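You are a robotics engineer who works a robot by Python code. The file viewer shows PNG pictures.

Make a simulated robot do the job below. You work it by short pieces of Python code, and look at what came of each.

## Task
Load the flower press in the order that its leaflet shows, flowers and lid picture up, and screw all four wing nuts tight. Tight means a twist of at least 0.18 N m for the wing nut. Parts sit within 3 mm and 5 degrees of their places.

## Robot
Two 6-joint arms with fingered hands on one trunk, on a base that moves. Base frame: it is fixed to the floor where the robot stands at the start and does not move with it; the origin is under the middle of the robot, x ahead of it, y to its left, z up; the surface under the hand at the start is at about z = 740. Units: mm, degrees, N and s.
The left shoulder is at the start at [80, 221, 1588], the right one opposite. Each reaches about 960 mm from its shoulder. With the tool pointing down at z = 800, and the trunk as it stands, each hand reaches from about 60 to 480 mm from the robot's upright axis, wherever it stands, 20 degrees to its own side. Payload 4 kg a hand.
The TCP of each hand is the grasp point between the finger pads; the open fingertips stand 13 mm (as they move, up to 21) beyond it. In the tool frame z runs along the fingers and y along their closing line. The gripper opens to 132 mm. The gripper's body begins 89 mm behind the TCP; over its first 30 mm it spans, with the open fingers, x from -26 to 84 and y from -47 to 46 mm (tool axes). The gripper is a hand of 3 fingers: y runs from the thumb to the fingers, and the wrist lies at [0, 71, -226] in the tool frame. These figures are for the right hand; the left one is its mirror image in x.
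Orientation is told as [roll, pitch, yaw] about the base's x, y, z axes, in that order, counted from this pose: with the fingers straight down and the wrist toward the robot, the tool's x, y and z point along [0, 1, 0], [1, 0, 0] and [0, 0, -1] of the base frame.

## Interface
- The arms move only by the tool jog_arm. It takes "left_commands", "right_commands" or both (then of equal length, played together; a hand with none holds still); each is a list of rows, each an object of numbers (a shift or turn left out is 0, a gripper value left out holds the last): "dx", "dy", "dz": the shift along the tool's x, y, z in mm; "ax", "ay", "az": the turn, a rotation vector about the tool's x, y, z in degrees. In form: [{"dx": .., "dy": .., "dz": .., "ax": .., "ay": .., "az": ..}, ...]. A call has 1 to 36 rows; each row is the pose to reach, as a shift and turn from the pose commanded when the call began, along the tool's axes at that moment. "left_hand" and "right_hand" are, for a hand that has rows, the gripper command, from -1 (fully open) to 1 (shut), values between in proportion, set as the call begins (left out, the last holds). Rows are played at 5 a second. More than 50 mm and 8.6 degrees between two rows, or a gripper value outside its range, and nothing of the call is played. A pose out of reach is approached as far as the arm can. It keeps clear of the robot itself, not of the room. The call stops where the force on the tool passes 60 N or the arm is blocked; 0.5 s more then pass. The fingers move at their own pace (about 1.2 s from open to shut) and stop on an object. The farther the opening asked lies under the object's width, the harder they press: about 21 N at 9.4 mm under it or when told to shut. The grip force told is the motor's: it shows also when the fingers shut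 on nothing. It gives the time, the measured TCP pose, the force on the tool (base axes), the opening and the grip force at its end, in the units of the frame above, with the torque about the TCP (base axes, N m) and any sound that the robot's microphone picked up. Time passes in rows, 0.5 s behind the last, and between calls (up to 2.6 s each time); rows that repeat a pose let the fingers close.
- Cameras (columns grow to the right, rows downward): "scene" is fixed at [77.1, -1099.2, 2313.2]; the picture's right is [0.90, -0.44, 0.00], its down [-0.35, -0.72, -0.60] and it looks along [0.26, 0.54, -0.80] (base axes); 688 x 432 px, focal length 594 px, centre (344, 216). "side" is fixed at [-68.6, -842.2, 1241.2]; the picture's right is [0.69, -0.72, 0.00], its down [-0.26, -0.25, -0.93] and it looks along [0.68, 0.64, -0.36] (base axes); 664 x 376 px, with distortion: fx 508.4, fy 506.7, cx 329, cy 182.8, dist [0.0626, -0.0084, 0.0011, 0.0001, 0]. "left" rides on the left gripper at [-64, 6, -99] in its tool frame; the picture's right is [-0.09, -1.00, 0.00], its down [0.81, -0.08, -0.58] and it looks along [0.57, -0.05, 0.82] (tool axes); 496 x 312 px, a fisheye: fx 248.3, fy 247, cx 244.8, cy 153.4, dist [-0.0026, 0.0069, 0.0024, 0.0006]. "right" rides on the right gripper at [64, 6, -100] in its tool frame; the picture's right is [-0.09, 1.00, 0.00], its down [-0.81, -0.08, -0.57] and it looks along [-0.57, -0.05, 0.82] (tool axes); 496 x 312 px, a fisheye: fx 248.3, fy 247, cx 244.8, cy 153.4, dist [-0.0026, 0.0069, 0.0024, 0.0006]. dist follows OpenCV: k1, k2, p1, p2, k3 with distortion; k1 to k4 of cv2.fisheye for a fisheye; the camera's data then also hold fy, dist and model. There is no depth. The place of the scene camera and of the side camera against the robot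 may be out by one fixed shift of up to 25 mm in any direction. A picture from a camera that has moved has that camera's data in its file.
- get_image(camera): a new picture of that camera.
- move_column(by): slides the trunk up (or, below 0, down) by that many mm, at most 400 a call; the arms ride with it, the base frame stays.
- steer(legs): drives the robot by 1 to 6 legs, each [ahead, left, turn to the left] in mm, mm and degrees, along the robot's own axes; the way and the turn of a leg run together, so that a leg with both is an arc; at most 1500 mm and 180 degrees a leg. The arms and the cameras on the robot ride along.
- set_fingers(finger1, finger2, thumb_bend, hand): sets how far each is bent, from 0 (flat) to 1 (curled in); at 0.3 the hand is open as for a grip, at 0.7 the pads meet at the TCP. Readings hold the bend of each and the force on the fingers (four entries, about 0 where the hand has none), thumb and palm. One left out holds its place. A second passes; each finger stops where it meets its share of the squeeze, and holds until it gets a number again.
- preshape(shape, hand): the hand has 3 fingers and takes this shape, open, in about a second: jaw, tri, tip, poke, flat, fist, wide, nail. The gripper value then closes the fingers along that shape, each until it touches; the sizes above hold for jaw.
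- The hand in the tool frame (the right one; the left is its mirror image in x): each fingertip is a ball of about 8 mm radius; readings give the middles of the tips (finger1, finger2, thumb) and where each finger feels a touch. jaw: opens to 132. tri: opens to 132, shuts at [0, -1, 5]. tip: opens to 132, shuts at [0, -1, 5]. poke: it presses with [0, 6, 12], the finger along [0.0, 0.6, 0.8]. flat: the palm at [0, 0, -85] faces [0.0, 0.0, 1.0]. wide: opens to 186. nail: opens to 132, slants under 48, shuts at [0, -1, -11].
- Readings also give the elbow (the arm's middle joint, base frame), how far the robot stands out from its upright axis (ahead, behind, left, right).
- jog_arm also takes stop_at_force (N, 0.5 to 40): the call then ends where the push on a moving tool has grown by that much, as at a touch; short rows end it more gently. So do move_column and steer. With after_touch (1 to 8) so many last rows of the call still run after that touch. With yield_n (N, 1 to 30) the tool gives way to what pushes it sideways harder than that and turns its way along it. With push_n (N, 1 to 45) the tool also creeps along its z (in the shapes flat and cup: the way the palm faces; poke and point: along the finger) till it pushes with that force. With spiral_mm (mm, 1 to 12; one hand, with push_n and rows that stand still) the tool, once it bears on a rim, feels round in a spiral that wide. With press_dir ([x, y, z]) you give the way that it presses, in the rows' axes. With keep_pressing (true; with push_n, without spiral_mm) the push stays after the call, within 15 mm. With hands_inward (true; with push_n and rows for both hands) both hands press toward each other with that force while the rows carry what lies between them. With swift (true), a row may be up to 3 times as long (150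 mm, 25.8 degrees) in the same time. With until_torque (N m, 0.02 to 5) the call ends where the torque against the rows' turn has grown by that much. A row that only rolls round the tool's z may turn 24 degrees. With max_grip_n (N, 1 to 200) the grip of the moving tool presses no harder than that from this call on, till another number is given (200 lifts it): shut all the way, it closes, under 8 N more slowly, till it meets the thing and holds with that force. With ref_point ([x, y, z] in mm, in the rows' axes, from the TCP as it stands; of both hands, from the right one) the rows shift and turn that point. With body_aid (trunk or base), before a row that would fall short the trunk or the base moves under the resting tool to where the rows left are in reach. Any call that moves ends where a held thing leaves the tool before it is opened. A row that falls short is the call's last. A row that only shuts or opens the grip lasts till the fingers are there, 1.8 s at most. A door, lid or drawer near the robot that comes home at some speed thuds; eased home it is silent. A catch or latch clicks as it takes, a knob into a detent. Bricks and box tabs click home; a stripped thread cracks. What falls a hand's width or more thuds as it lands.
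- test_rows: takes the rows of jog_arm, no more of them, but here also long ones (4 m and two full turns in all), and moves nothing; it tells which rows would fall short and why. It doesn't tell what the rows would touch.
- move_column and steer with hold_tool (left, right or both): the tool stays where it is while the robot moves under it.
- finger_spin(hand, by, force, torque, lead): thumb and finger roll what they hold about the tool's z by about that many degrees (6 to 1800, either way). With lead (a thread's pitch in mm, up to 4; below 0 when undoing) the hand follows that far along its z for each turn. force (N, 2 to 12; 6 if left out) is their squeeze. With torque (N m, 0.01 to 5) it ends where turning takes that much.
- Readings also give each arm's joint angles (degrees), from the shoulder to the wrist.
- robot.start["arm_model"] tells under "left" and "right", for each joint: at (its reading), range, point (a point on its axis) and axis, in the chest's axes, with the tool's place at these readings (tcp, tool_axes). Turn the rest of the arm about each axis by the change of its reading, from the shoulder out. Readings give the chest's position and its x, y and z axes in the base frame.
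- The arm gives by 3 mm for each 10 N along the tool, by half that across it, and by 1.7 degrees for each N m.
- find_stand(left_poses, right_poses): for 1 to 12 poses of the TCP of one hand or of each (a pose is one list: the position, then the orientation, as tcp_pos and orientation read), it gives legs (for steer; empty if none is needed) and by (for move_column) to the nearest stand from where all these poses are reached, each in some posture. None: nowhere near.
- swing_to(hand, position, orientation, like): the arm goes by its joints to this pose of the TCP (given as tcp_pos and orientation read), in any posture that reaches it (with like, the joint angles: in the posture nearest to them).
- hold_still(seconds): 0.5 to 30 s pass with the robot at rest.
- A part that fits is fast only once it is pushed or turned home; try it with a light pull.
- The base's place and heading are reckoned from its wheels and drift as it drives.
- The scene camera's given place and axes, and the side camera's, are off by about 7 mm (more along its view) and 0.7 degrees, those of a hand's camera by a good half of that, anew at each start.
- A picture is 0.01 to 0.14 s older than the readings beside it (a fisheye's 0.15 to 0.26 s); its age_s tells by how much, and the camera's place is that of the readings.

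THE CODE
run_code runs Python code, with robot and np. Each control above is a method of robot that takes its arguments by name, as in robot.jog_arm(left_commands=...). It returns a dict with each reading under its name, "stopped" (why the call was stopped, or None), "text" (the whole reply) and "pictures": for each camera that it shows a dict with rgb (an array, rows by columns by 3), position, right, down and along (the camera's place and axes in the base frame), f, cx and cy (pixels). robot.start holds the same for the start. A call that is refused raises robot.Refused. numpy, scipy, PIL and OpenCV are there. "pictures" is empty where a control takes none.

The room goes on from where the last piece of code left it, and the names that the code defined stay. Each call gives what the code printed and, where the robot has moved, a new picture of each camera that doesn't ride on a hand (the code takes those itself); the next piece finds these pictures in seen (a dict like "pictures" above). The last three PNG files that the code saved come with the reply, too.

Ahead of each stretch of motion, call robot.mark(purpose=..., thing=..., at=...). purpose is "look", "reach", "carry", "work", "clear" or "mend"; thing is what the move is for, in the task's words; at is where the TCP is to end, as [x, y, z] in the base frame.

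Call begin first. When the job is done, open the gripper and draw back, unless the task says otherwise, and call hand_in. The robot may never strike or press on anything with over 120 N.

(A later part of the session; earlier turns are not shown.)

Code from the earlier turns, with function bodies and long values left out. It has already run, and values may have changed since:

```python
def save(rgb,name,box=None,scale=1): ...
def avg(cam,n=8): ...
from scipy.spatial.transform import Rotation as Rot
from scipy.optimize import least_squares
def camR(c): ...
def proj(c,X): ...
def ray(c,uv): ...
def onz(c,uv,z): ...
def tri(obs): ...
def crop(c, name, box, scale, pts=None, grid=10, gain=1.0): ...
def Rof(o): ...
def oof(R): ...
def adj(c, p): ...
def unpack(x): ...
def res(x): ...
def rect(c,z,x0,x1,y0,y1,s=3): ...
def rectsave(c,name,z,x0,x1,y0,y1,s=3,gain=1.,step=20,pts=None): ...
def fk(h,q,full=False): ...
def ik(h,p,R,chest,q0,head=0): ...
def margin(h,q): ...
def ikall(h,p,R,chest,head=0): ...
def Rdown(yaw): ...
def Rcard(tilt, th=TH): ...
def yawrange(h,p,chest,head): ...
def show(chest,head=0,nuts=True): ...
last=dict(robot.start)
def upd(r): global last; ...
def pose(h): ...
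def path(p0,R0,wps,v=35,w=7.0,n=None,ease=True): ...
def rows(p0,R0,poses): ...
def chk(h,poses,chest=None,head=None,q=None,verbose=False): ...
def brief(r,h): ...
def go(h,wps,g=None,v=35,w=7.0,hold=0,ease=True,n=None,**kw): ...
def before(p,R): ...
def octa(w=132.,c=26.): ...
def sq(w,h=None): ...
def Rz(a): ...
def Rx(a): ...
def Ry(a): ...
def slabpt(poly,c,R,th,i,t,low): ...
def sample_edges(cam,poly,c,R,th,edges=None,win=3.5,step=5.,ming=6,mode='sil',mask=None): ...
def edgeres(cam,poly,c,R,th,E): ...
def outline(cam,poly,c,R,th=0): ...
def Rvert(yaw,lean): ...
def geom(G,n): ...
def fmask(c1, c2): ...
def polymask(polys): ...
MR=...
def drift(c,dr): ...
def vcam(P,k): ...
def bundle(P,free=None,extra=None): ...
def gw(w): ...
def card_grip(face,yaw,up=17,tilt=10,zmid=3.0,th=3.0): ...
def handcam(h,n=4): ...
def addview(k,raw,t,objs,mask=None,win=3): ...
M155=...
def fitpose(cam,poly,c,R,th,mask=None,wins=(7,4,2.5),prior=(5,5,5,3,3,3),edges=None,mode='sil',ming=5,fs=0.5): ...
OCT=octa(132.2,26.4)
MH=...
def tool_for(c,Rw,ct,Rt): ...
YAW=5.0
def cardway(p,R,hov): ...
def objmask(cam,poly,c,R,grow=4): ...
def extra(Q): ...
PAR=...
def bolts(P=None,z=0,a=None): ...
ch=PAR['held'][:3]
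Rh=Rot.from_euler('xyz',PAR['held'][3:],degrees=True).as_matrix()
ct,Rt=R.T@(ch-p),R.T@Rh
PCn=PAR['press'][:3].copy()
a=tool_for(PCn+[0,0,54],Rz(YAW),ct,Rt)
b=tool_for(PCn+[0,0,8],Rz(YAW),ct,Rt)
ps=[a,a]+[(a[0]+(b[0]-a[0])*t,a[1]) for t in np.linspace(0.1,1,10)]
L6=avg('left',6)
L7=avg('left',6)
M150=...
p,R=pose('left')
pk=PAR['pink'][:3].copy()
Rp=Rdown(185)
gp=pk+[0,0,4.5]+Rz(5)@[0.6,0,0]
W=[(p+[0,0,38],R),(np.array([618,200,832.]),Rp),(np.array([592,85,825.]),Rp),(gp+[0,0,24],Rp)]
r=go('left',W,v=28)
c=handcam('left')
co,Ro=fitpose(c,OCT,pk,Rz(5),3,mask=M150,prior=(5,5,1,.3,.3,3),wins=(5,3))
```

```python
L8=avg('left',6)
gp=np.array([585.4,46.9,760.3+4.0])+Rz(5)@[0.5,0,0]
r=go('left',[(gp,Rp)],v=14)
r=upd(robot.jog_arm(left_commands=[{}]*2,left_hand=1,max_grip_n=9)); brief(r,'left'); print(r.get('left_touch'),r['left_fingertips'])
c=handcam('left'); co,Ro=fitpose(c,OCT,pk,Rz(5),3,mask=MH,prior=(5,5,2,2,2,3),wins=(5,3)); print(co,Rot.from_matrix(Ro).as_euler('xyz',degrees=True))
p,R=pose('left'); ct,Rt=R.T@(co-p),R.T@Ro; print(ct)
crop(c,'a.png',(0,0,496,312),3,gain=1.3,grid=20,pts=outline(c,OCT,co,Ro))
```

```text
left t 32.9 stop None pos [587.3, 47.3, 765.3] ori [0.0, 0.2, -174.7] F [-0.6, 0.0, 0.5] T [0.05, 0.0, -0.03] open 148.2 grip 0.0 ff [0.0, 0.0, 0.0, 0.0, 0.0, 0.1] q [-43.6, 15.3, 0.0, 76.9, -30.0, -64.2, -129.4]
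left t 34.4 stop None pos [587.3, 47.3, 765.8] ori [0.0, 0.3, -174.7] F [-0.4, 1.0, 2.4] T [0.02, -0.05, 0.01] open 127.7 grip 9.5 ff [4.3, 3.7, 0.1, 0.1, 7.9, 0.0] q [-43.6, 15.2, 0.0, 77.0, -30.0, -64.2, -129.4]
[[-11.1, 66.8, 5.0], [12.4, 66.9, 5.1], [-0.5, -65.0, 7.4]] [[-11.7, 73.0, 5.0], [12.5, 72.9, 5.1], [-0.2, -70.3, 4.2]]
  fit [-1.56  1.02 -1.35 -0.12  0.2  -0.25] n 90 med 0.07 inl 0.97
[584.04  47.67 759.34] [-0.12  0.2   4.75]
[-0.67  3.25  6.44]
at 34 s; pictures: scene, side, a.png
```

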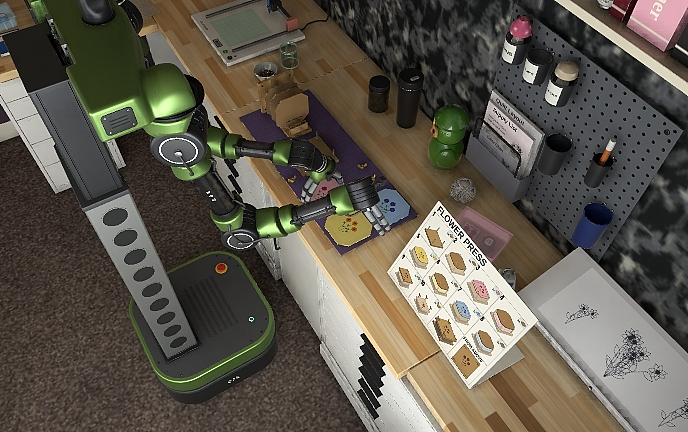

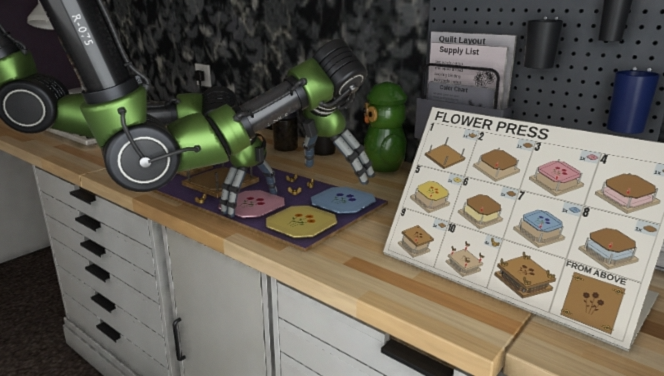

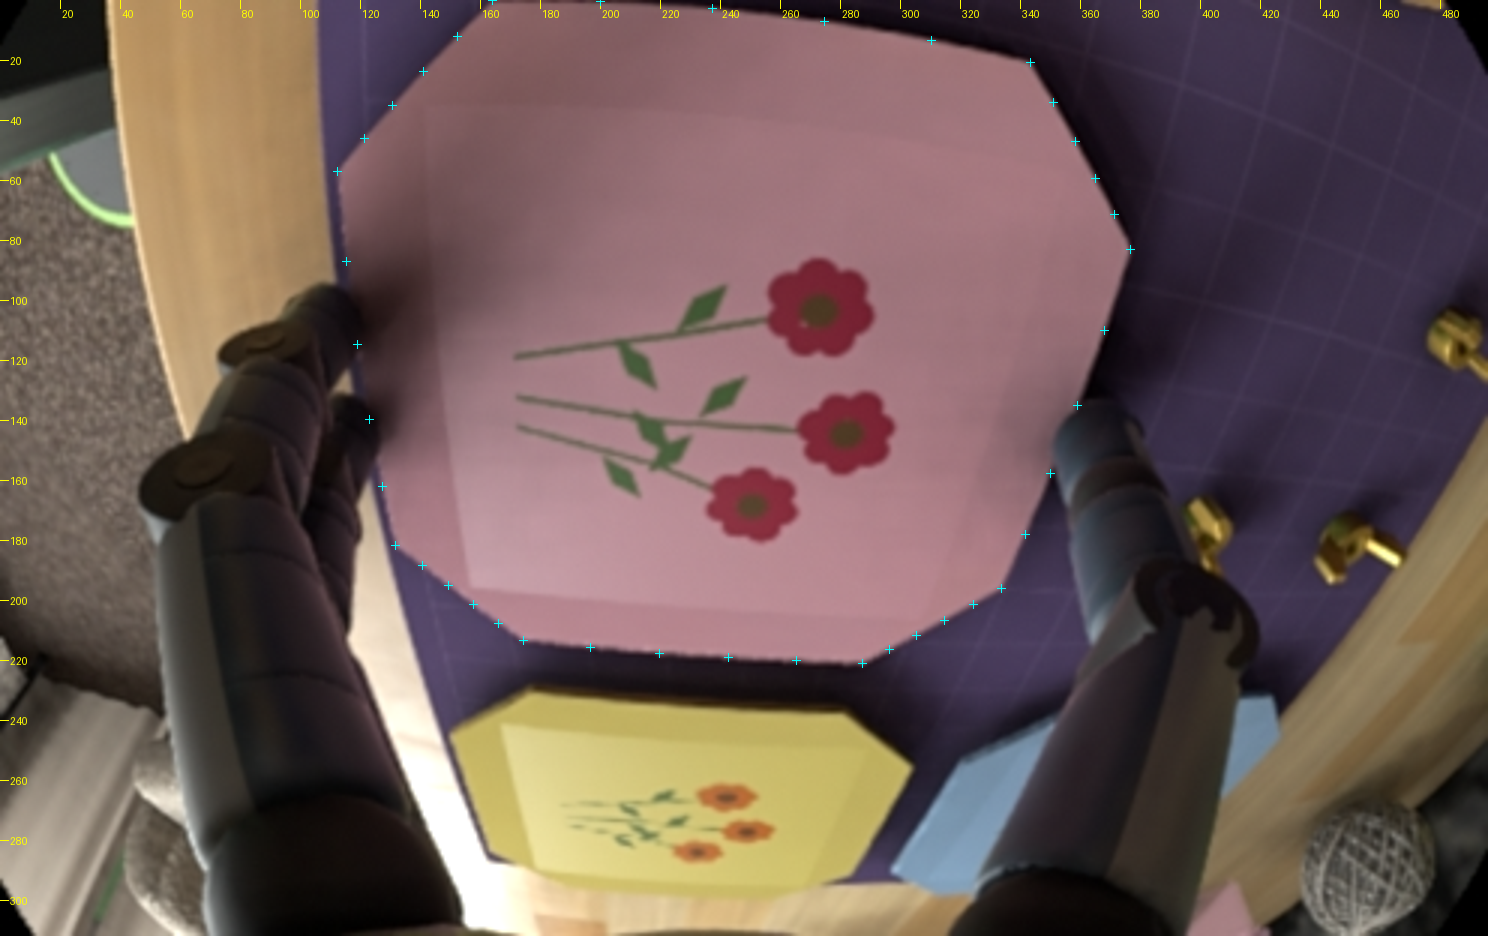

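```python
robot.mark(purpose='carry',thing='pink blotter',at=[624,226,772])
p,R=pose('left')
r=go('left',[(p+[0,0,9],R)],v=6); print(r.get('left_touch'),r['left_fingertips'])
c=handcam('left'); p,R=pose('left'); co,Ro=fitpose(c,OCT,p+R@ct,R@Rt,3,mask=MH,prior=(5,5,3,3,3,3),wins=(6,3)); print(co,Rot.from_matrix(Ro).as_euler('xyz',degrees=True))
ct,Rt=R.T@(co-p),R.T@Ro; print(ct)
crop(c,'a.png',(0,0,496,312),3,gain=1.3,grid=20,pts=outline(c,OCT,co,Ro))
```

```text
left t 35.9 stop None pos [586.1, 46.6, 774.6] ori [-0.1, -0.1, -174.9] F [0.0, -0.5, 0.3] T [-0.02, -0.04, 0.02] open 117.7 grip 8.9 ff [0.3, 0.0, 0.1, 0.1, 0.4, 0.0] q [-43.4, 15.2, 0.0, 78.4, -29.1, -65.4, -130.8]
[[-11.2, 53.1, 8.3], None, [0.1, -57.2, 14.7]] [[-12.6, 61.0, 7.5], [12.2, 60.0, 7.9], [0.1, -57.9, 6.9]]
  fit [ 4.38 -0.04  1.8   4.72  1.43 -0.33] n 55 med 0.45 inl 0.67
[587.18  47.3  769.92] [4.68 2.04 4.28]
[-0.59 -1.14  4.68]
at 36 s; pictures: scene, side, a.png
```

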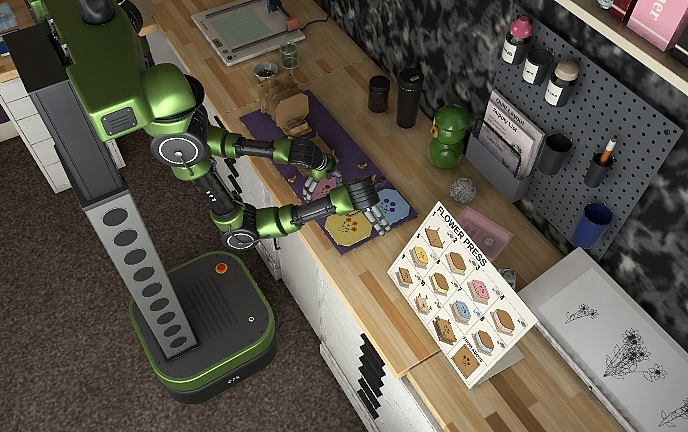

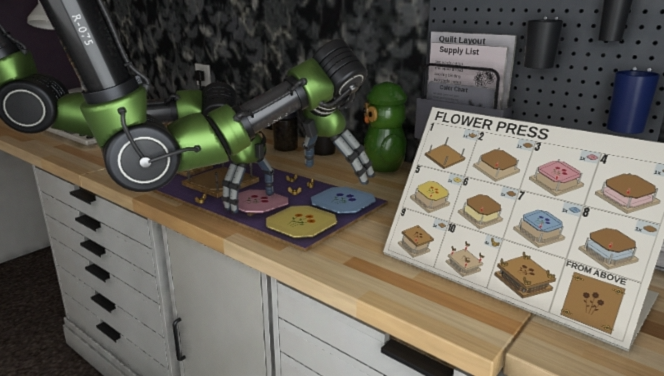

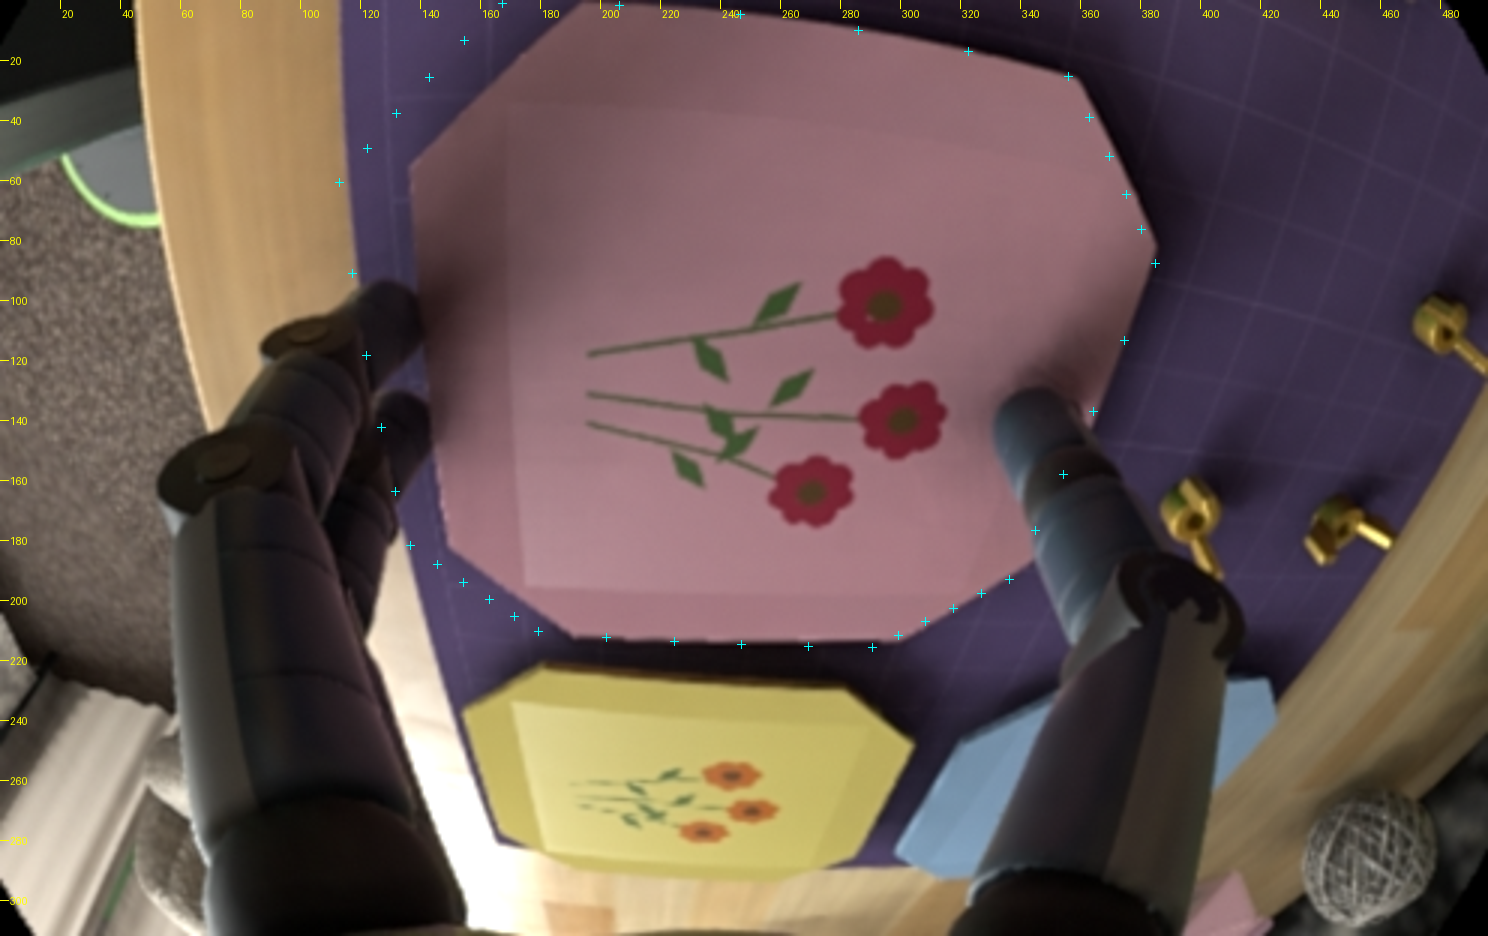

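```python
robot.mark(purpose='mend',thing='pink blotter',at=[597,47,762])
r=upd(robot.jog_arm(left_commands=[{}]*2,left_hand=gw(165))); brief(r,'left'); print(r['left_fingertips'])
c=handcam('left'); crop(c,'a.png',(0,0,496,312),3,gain=1.3,grid=20,pts=outline(c,OCT,pk,Rz(5)))
s=avg('side'); crop(s,'b.png',(200,160,330,240),10,gain=1.8)
```

```text
left t 37.0 stop None pos [586.2, 46.4, 774.4] ori [-0.1, -0.1, -174.9] F [-0.1, -0.5, 0.4] T [0.01, -0.01, 0.04] open 163.5 grip 0.1 ff [0.0, 0.0, 0.0, 0.0, 0.0, 0.0] q [-43.5, 15.2, 0.0, 78.4, -29.2, -65.4, -130.7]
[[-11.3, 90.4, -5.6], [11.8, 89.7, -5.2], [-0.1, -92.6, -7.3]]
at 37 s; pictures: scene, side, a.png, b.png
```

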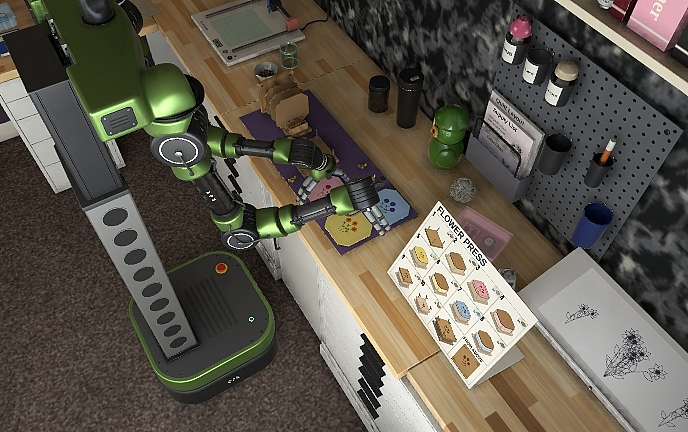

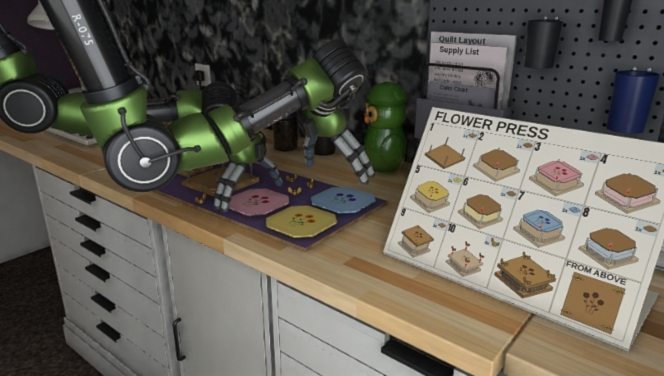

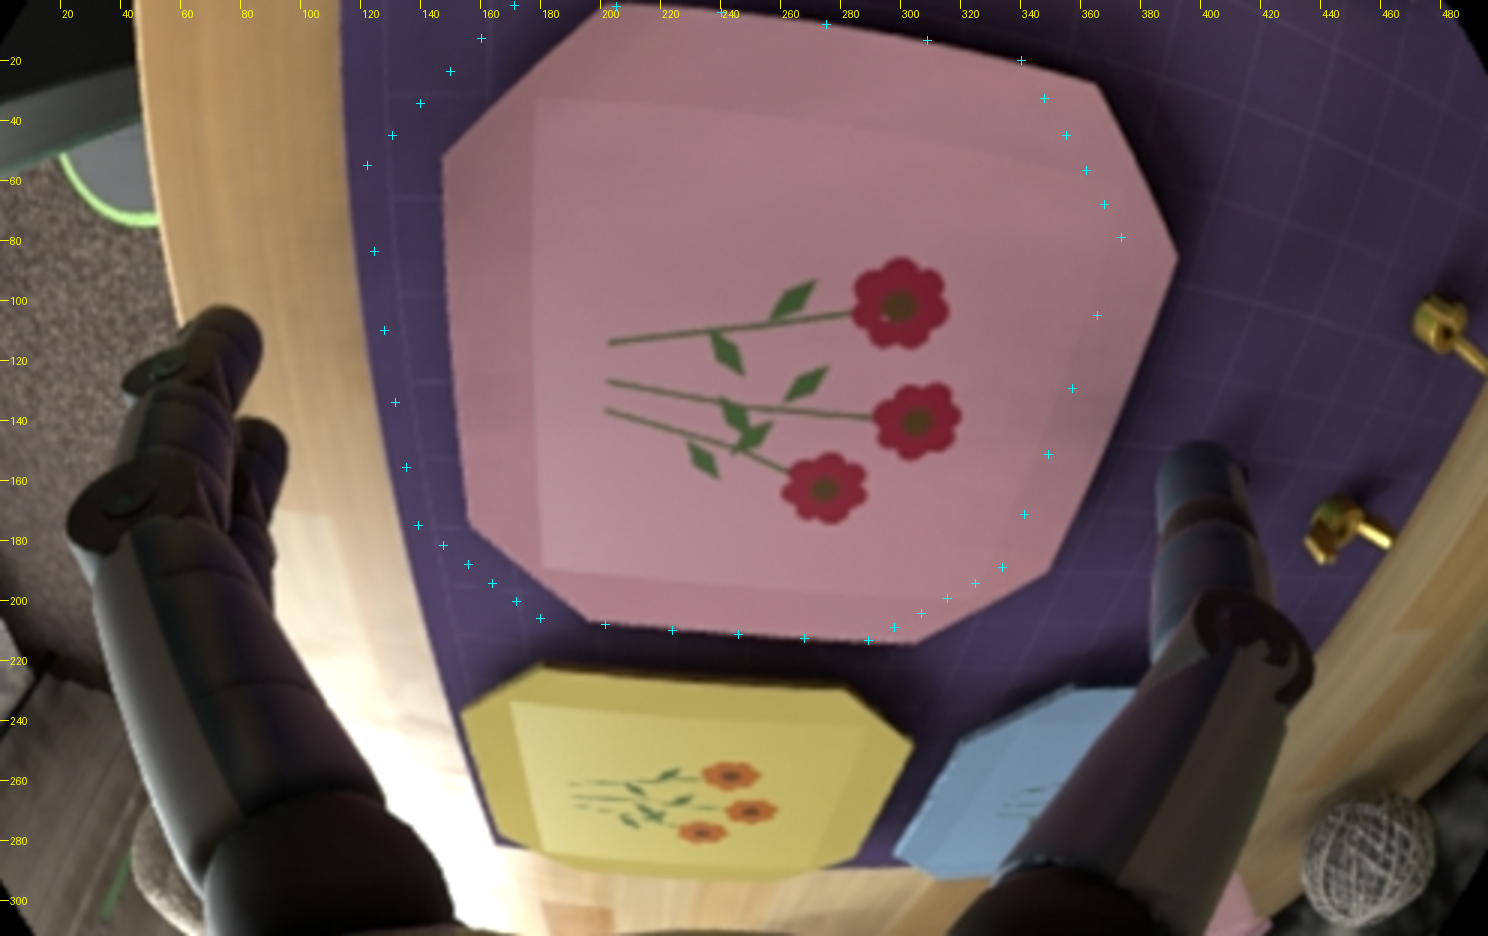

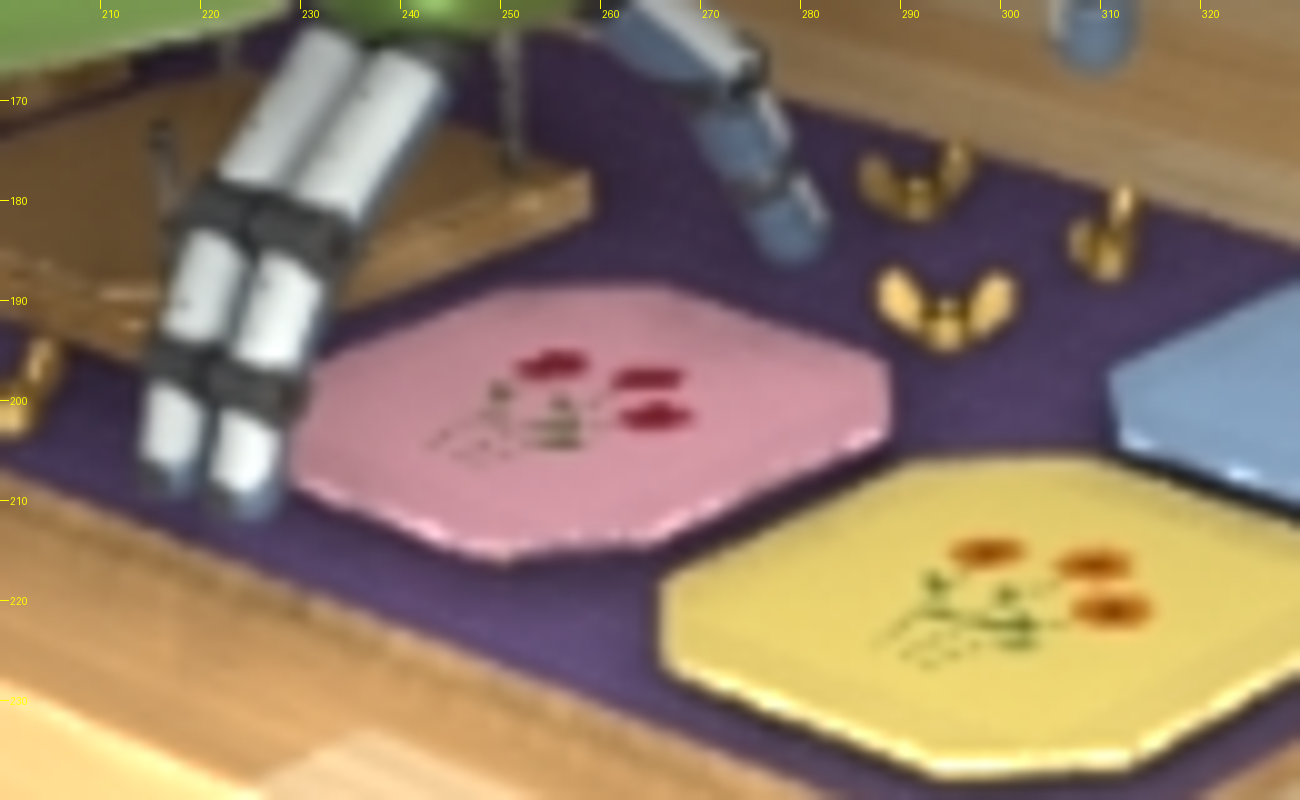

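```python
M165=polymask([[(38,120),(70,98),(92,105),(100,145),(96,200),(130,260),(158,312),(60,312),(18,170)],[(380,143),(420,143),(442,220),(405,312),(310,312),(378,220)]])
c=handcam('left'); co,Ro=fitpose(c,OCT,pk+Rz(5)@[13,0,0],Rz(5),3,mask=M165,prior=(5,5,2,1,1,3),wins=(6,3,2)); e=Rot.from_matrix(Ro).as_euler('xyz',degrees=True); print(co,e)
gp=np.r_[co[:2],761.5]+Rz(5)@[1.0,0,0]; Rp=Rdown(180+e[2])
p,R=pose('left')
r=go('left',[(gp+[0,0,11],Rp),(gp,Rp)],g=gw(148),v=7)
r=upd(robot.jog_arm(left_commands=[{}]*2,left_hand=1,max_grip_n=9)); brief(r,'left'); print(r.get('left_touch'),r['left_fingertips'])
c=handcam('left'); co,Ro=fitpose(c,OCT,co,Ro,3,mask=MH,prior=(5,5,2,2,2,3),wins=(5,3)); print(co,Rot.from_matrix(Ro).as_euler('xyz',degrees=True))
p,R=pose('left'); ct,Rt=R.T@(co-p),R.T@Ro; print(ct)
crop(c,'a.png',(0,0,496,312),3,gain=1.3,grid=20,pts=outline(c,OCT,co,Ro))
```

```text
fit [ 0.22 -0.04 -0.3  -0.13  0.04 -1.02] n 108 med 0.07 inl 1.0
[598.85  47.9  760.39] [-0.13  0.04  3.98]
left t 38.6 stop None pos [600.7, 48.2, 761.3] ori [0.1, 0.2, -175.8] F [0.0, 0.1, 0.2] T [-0.03, 0.02, 0.01] open 146.4 grip 0.1 ff [0.1, 0.1, 0.1, 0.0, 0.1, 0.0] q [-42.3, 16.8, 0.0, 74.1, -29.1, -61.8, -131.0]
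left t 40.0 stop None pos [600.0, 48.8, 762.0] ori [0.1, 0.3, -175.8] F [0.6, 0.1, 2.4] T [0.0, -0.07, 0.0] open 129.8 grip 8.8 ff [3.7, 5.0, 0.0, 0.0, 8.9, 0.1] q [-42.3, 16.7, 0.0, 74.2, -29.1, -61.8, -131.0]
[[-12.4, 68.6, 2.4], [12.0, 67.5, 2.6], [-0.3, -64.2, 3.0]] [[-11.2, 73.8, 5.7], [12.0, 74.4, 5.2], [0.3, -71.8, 5.3]]
  fit [-0.63 -0.02 -0.79 -0.07 -0.05  0.13] n 90 med 0.07 inl 1.0
[598.22  47.83 759.6 ] [-0.2  -0.01  4.11]
[0.84 1.86 2.39]
at 40 s; pictures: scene, side, a.png
```

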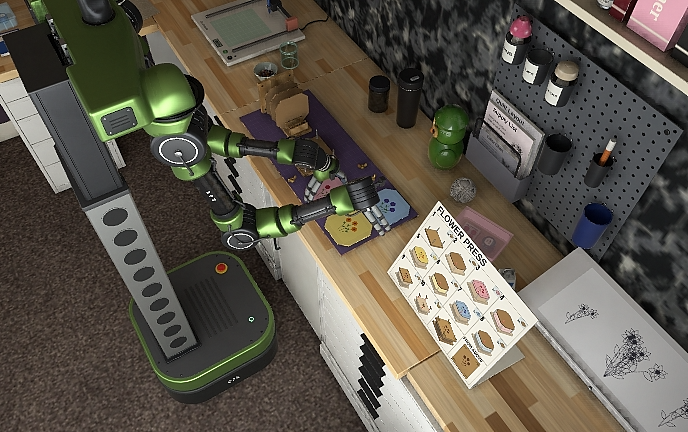

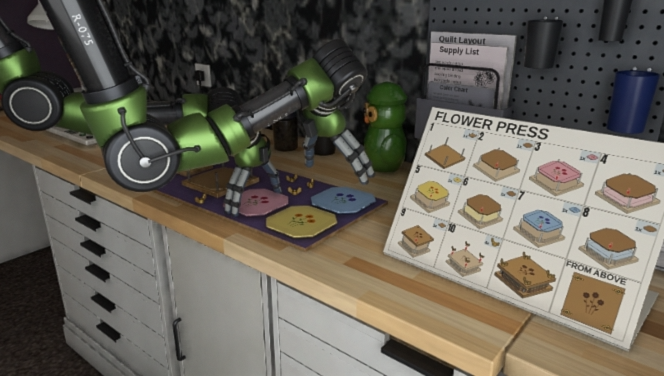

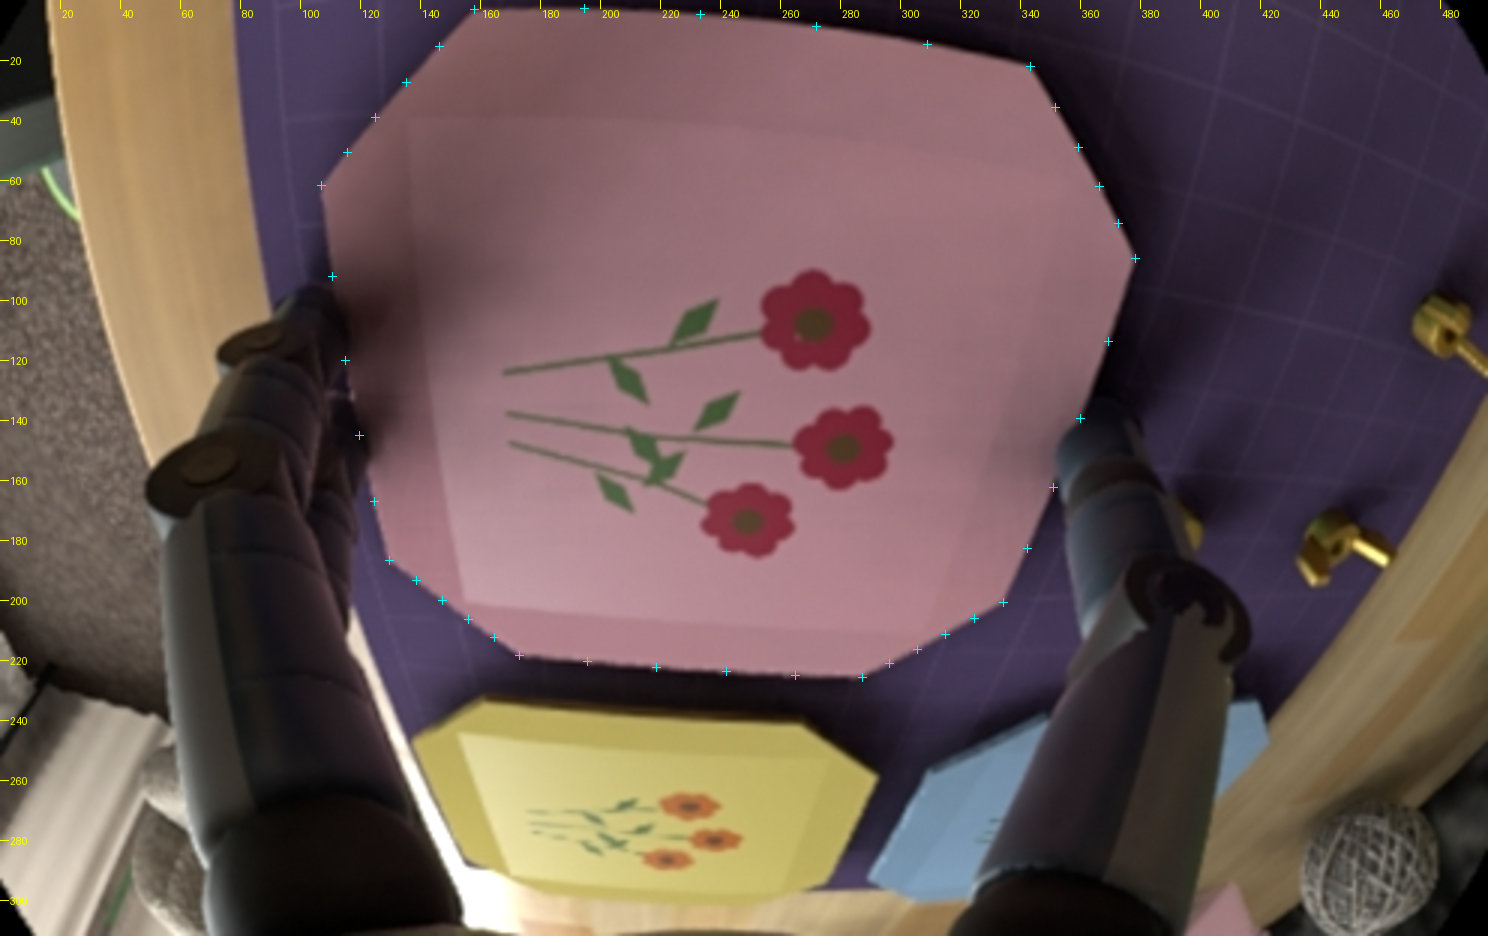

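```python
robot.mark(purpose='carry',thing='pink blotter',at=[624,226,772])
p,R=pose('left')
r=go('left',[(p+[0,0,10],R)],v=7); print(r.get('left_touch'),r['left_fingertips'])
def inhand(h,ct,Rt,poly=OCT,th=3,mask=None,name='a.png',prior=(5,5,3,3,3,3),extra_pts=None,gain=1.4):
    raw=avg(h,4); c=adj(raw,PAR['L' if h=='left' else 'R']); p,R=pose(h)
    co,Ro=fitpose(c,poly,p+R@ct,R@Rt,th,mask=mask if mask is not None else (MH if h=='left' else MR),prior=prior,wins=(6,3,2.5)); print('  obj',co,Rot.from_matrix(Ro).as_euler('xyz',degrees=True),'in tool',R.T@(co-p))
    if name: crop(c,name,(0,0,496,312),3,gain=gain,grid=20,pts=np.vstack([outline(c,poly,co,Ro),proj(c,bolts(z=45.5)),outline(c,*geom(PAR,'press'))]))
    return R.T@(co-p),R.T@Ro,c
ct,Rt,c=inhand('left',ct,Rt)
if r['left_opening']>128.5 and r['left_finger forces'][4]>6:
    p,R=pose('left'); hov=tool_for(PCn+[0,0,60],Rz(YAW),ct,Rt)
    r=go('left',[(p+[2,4,40],R),(np.array([612,130,826.]),hov[1]),hov],v=24); print(r.get('left_touch'))
    ct,Rt,c=inhand('left',ct,Rt)
```

```text
left t 41.2 stop None pos [600.6, 47.9, 770.9] ori [0.1, 0.2, -175.8] F [0.4, -0.5, 0.4] T [0.02, -0.02, 0.03] open 129.1 grip 9.1 ff [3.7, 5.1, 0.0, 0.0, 8.8, 0.1] q [-42.3, 16.6, 0.0, 75.9, -28.7, -63.2, -132.0]
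[[-12.1, 68.0, 2.2], [12.3, 68.9, 2.6], [0.0, -64.6, 2.9]] [[-11.2, 73.8, 5.7], [12.0, 74.4, 5.2], [-0.3, -70.7, 4.7]]
  fit [-1.51  1.28 -0.17 -0.68  0.09 -0.16] n 91 med 0.07 inl 1.0
  obj [597.22  48.09 768.34] [-0.88  0.18  3.95] in tool [-0.45  3.37  2.55]
left t 44.1 stop None pos [627.6, 226.4, 823.7] ori [-0.8, 0.2, -175.0] F [0.0, 0.3, 0.3] T [-0.03, -0.02, 0.0] open 129.1 grip 9.1 ff [3.8, 5.0, 0.1, 0.1, 8.6, 0.0] q [-21.5, 8.2, 0.0, 95.8, -15.8, -66.8, -157.2]
[[-12.6, 67.8, 1.7], [11.9, 68.1, 1.4], [0.5, -63.7, 3.1]]
  fit [-0.16 -1.15 -0.08  0.16  0.11  0.18] n 88 med 0.11 inl 0.94
  obj [624.14 225.43 821.07] [0.18 0.3  4.93] in tool [0.7  3.54 2.61]
at 44 s; pictures: scene, side, a.png
```

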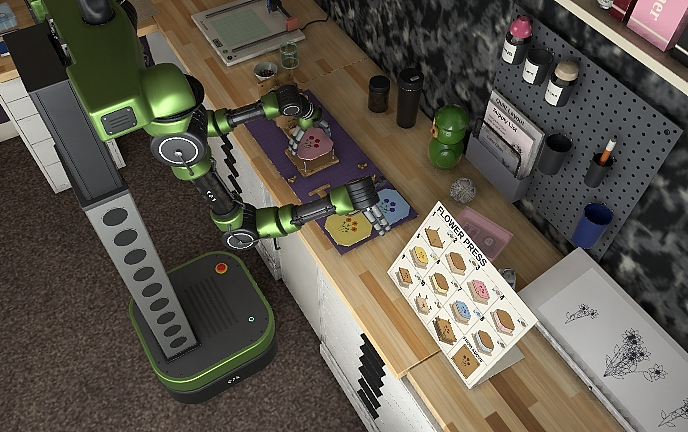

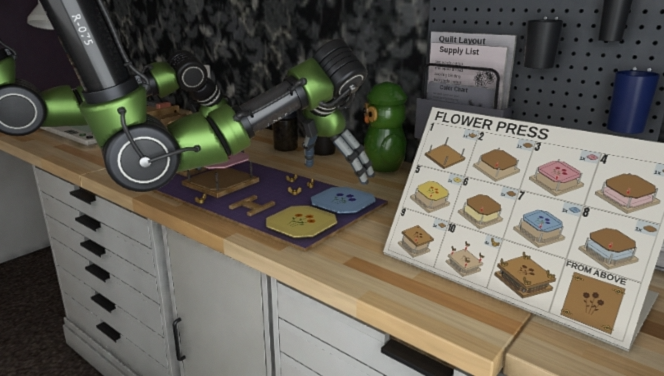

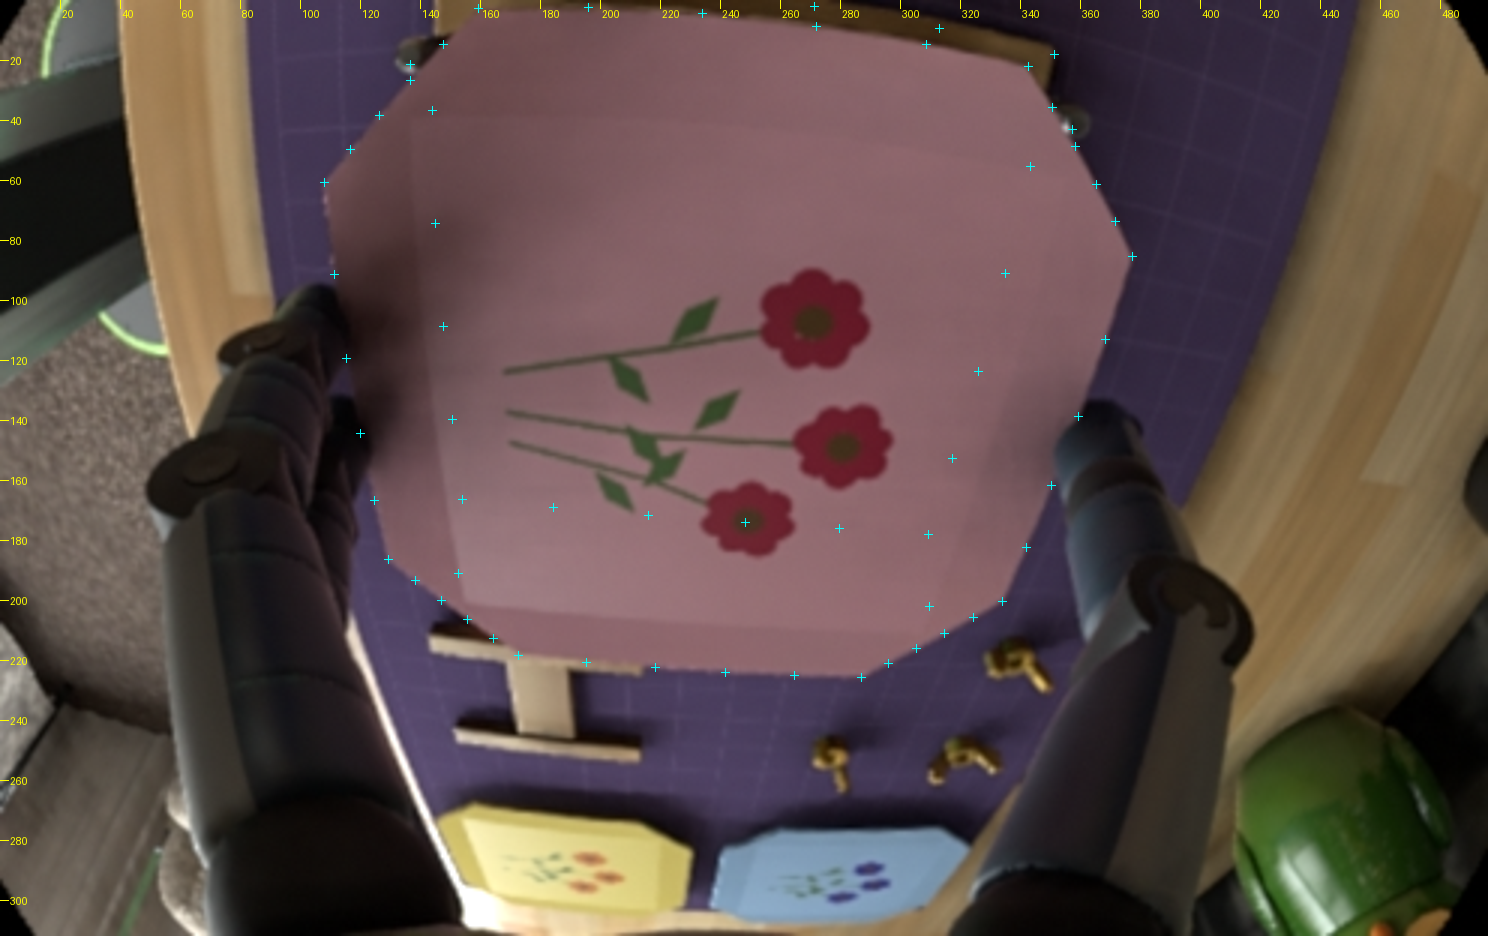

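```python
def lower(h,ct,Rt,target,ztop_end,force=2.5,first=54,step=4.6):
    p,R=pose(h)
    a=tool_for(np.r_[target[:2],PCn[2]+first],Rz(YAW),ct,Rt); b=tool_for(np.r_[target[:2],ztop_end],Rz(YAW),ct,Rt)
    n=int(np.ceil((a[0][2]-b[0][2])/step))
    ps=[a,a]+[(a[0]+(b[0]-a[0])*t,a[1]) for t in np.arange(1,n+1)/n]
    r=upd(robot.jog_arm(**{h+'_commands':rows(p,R,ps)},stop_at_force=force)); brief(r,h); print(r.get(h+'_touch'))
    p,R=pose(h); print('obj',p+R@ct,'tips',(p+np.array(r[h+'_fingertips'])@R.T)[:,2]); return r
r=lower('left',ct,Rt,PCn+[0,0.7,0],766)
p,R=pose('left')
if (p+R@ct)[2]<775:
    robot.mark(purpose='clear',thing='pink blotter',at=(p+[0,0,60]).tolist())
    r=upd(robot.jog_arm(left_commands=[{}]*2,left_hand=gw(152))); brief(r,'left')
    c=handcam('left'); co,Ro=fitpose(c,OCT,PCn+[0,0,6],Rz(5),3,mask=M150,prior=(5,5,2,.5,.5,3)); print(co,Rot.from_matrix(Ro).as_euler('xyz',degrees=True))
    crop(c,'a.png',(0,0,496,312),3,gain=1.6,grid=20,pts=np.vstack([outline(c,OCT,co,Ro),proj(c,bolts(z=45.5))]))
```

```text
left t 47.5 stop stopped in row 13 (left hand): the force on the tool changed by as much as was asked; the commanded pose now lies on the row's line, as far along as the tool got pos [628.6, 228.0, 773.4] ori [-0.7, 0.4, -174.9] F [0.2, -0.2, 1.0] T [0.0, 0.12, 0.02] open 127.3 grip 8.9 ff [4.4, 5.7, 0.0, 0.1, 8.5, 0.1] q [-21.3, 7.7, 0.0, 88.2, -16.8, -58.7, -154.7]
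[[-11.7, 68.0, 3.3], [12.1, 68.5, 4.5], [-0.5, -63.7, 2.4]]
obj [625.16 227.02 770.76] tips [767.32 767.53 769.5 ]
left t 48.8 stop None pos [628.7, 228.0, 773.2] ori [-0.7, 0.5, -174.9] F [0.1, -0.5, 0.9] T [0.06, 0.0, 0.0] open 152.5 grip 0.1 ff [0.0, 0.0, 0.0, 0.0, 0.0, 0.0] q [-21.3, 7.5, 0.0, 88.3, -16.9, -58.5, -154.6]
  fit [ 1.86  1.37  1.12 -0.02  0.01  0.05] n 106 med 0.14 inl 0.77
[625.77 227.24 767.54] [-0.02  0.01  5.05]
at 49 s; pictures: scene, side, a.png
```

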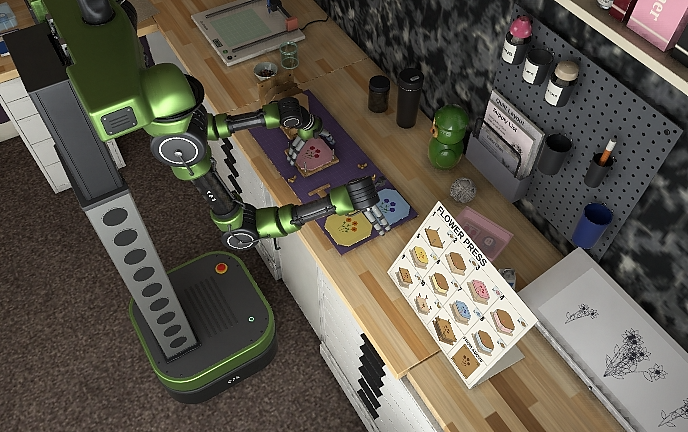

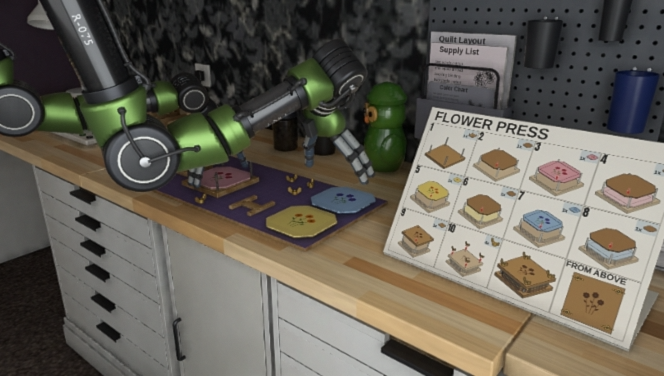

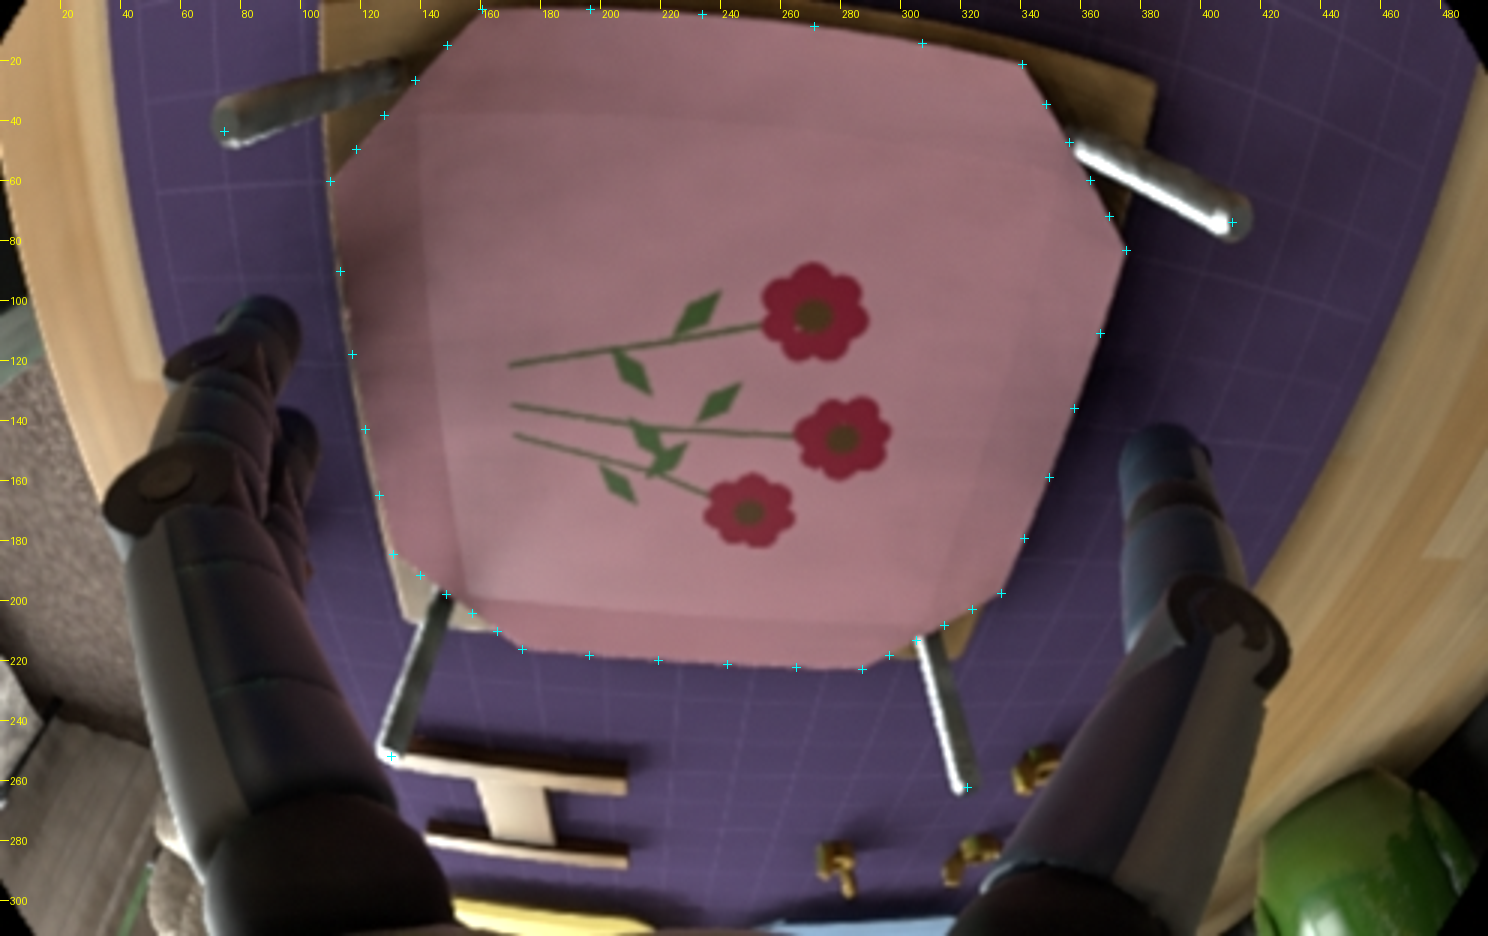

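```python
def fitpress(c,bobs,mask,edges=None,prior=(3,3,1,.5),g0=None,verbose=True):
    g0=np.array(PAR['press'] if g0 is None else g0); g=g0.copy()
    for win in(4,2.5):
        E=sample_edges(c,sq(140.4),g[:3],Rz(g[3]),10,win=win,mask=mask,mode='top',edges=edges,step=4) if mask is not None else np.zeros((0,7))
        f=lambda g: np.r_[0.5*edgeres(c,sq(140.4),g[:3],Rz(g[3]),10,E),np.concatenate([proj(c,bolts(g,z=PAR['bolt'][1])[i])[0]-uv for i,uv in bobs.items()]+[np.zeros(0)]),(g-g0)/np.array(prior)]
        g=least_squares(f,g,loss='cauchy',f_scale=0.7).x
    if verbose: print('  press',g,len(E),f(g)[len(E):-4])
    return g
L9=avg('left',6); c=adj(L9,PAR['L'])
crop(c,'a.png',(60,15,110,60),12,gain=2); crop(c,'b.png',(385,50,430,95),12,gain=2); crop(c,'c.png',(115,230,335,275),6,gain=1.5)
g=fitpress(c,{0:(76.5,40.7),3:(410,72.5),1:(130,251),2:(321.5,262)},M150|objmask(c,OCT,co,Ro,3))
print(co[:2]-g[:2],np.linalg.norm(co[:2]-g[:2]))
```

```text
press [624.19 226.63 760.14   4.8 ] 9 [-0.72 -0.16  1.88 -0.06  0.21 -0.23  1.58 -0.39]
[1.57 0.6 ] 1.682954744848922
at 49 s; pictures: a.png, b.png, c.png
```

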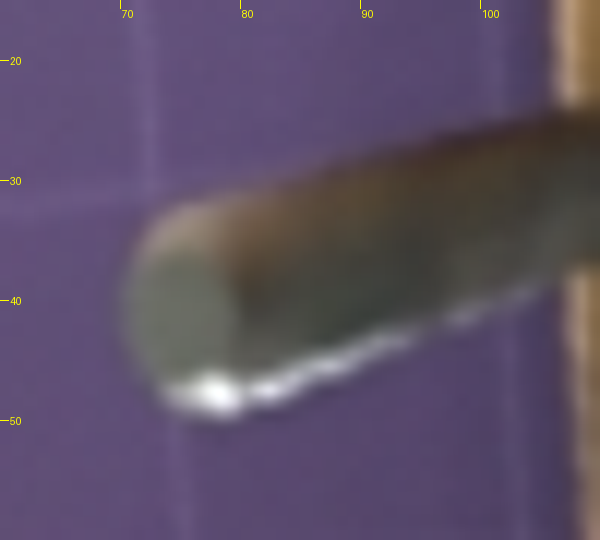

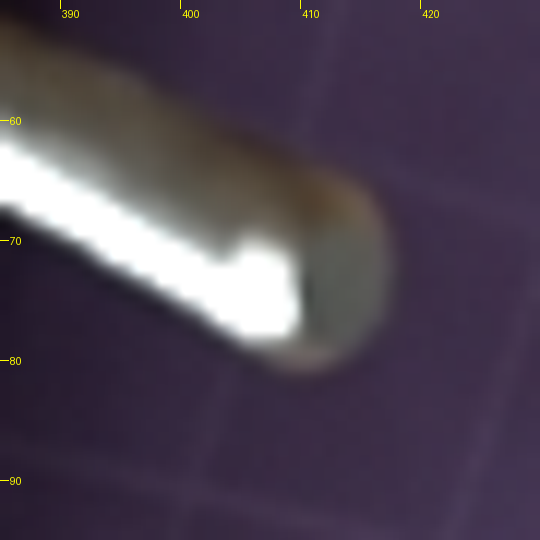

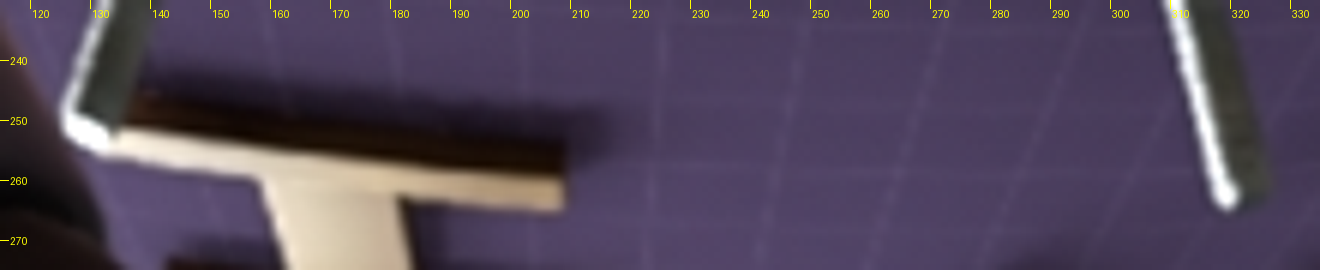

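```python
def to_card(face,name):
    gp,gR,nn=card_grip(face,4.9,zmid=1.0)
    p,R=pose('left'); ax=Rz(YAW)@[1,0,0]
    W=[]
    if p[2]<800: W.append((p+[0,0,40],R))
    pre=gp-nn*26+[0,0,3]
    mid=np.array([629,0.5*(p[1]+pre[1])-5,862.])
    W+=[(mid,Rcard(50)),(pre,gR)]
    chk('left',path(p,R,W,v=28,w=7.5))
    robot.mark(purpose='reach',thing=name,at=gp.tolist())
    r=go('left',W,g=gw(156),v=28,w=7.5)
    raw=avg('left',6); c=adj(raw,PAR['L'])
    Rv=Rvert(4.9,0); m=M155|objmask(c,sq(74,34),np.array(face)+[0,-8,-58],Rv,3)
    co,Ro=fitpose(c,OCT,face,Rv,3,mask=m,prior=(5,.7,5,2,2,2),wins=(6,3,2.5),ming=3.5); print(co,Rot.from_matrix(Rv.T@Ro).as_euler('xyz',degrees=True))
    crop(c,'a.png',(0,0,496,312),3,gain=1.6,grid=20,pts=outline(c,OCT,co,Ro))
    return co,Ro,raw
nn=Rz(4.9)@[0,1,0]
co,Ro,L10=to_card(PAR['card1'][:3]+nn*38.5,'second card')
```

```text
left 15 rows; margin 7.8 err 0.0 max step 7.2 end [ -29.   22.   48.  -86.  -77. -155.]
left t 52.3 stop None pos [631.3, 367.3, 845.0] ori [-80.0, -0.1, -175.1] F [-0.6, -0.6, 0.5] T [0.01, -0.02, -0.01] open 155.5 grip 0.1 ff [0.0, 0.1, 0.1, 0.0, 0.0, 0.0] q [-29.5, 21.0, 0.0, 50.2, -86.1, -77.3, -155.8]
  fit [-0.25  0.14 -0.89  0.71  0.15 -0.11] n 83 med 0.21 inl 0.83
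[630.   393.18 825.91] [ 0.71  0.15 -0.11]
at 52 s; pictures: scene, side, a.png
```

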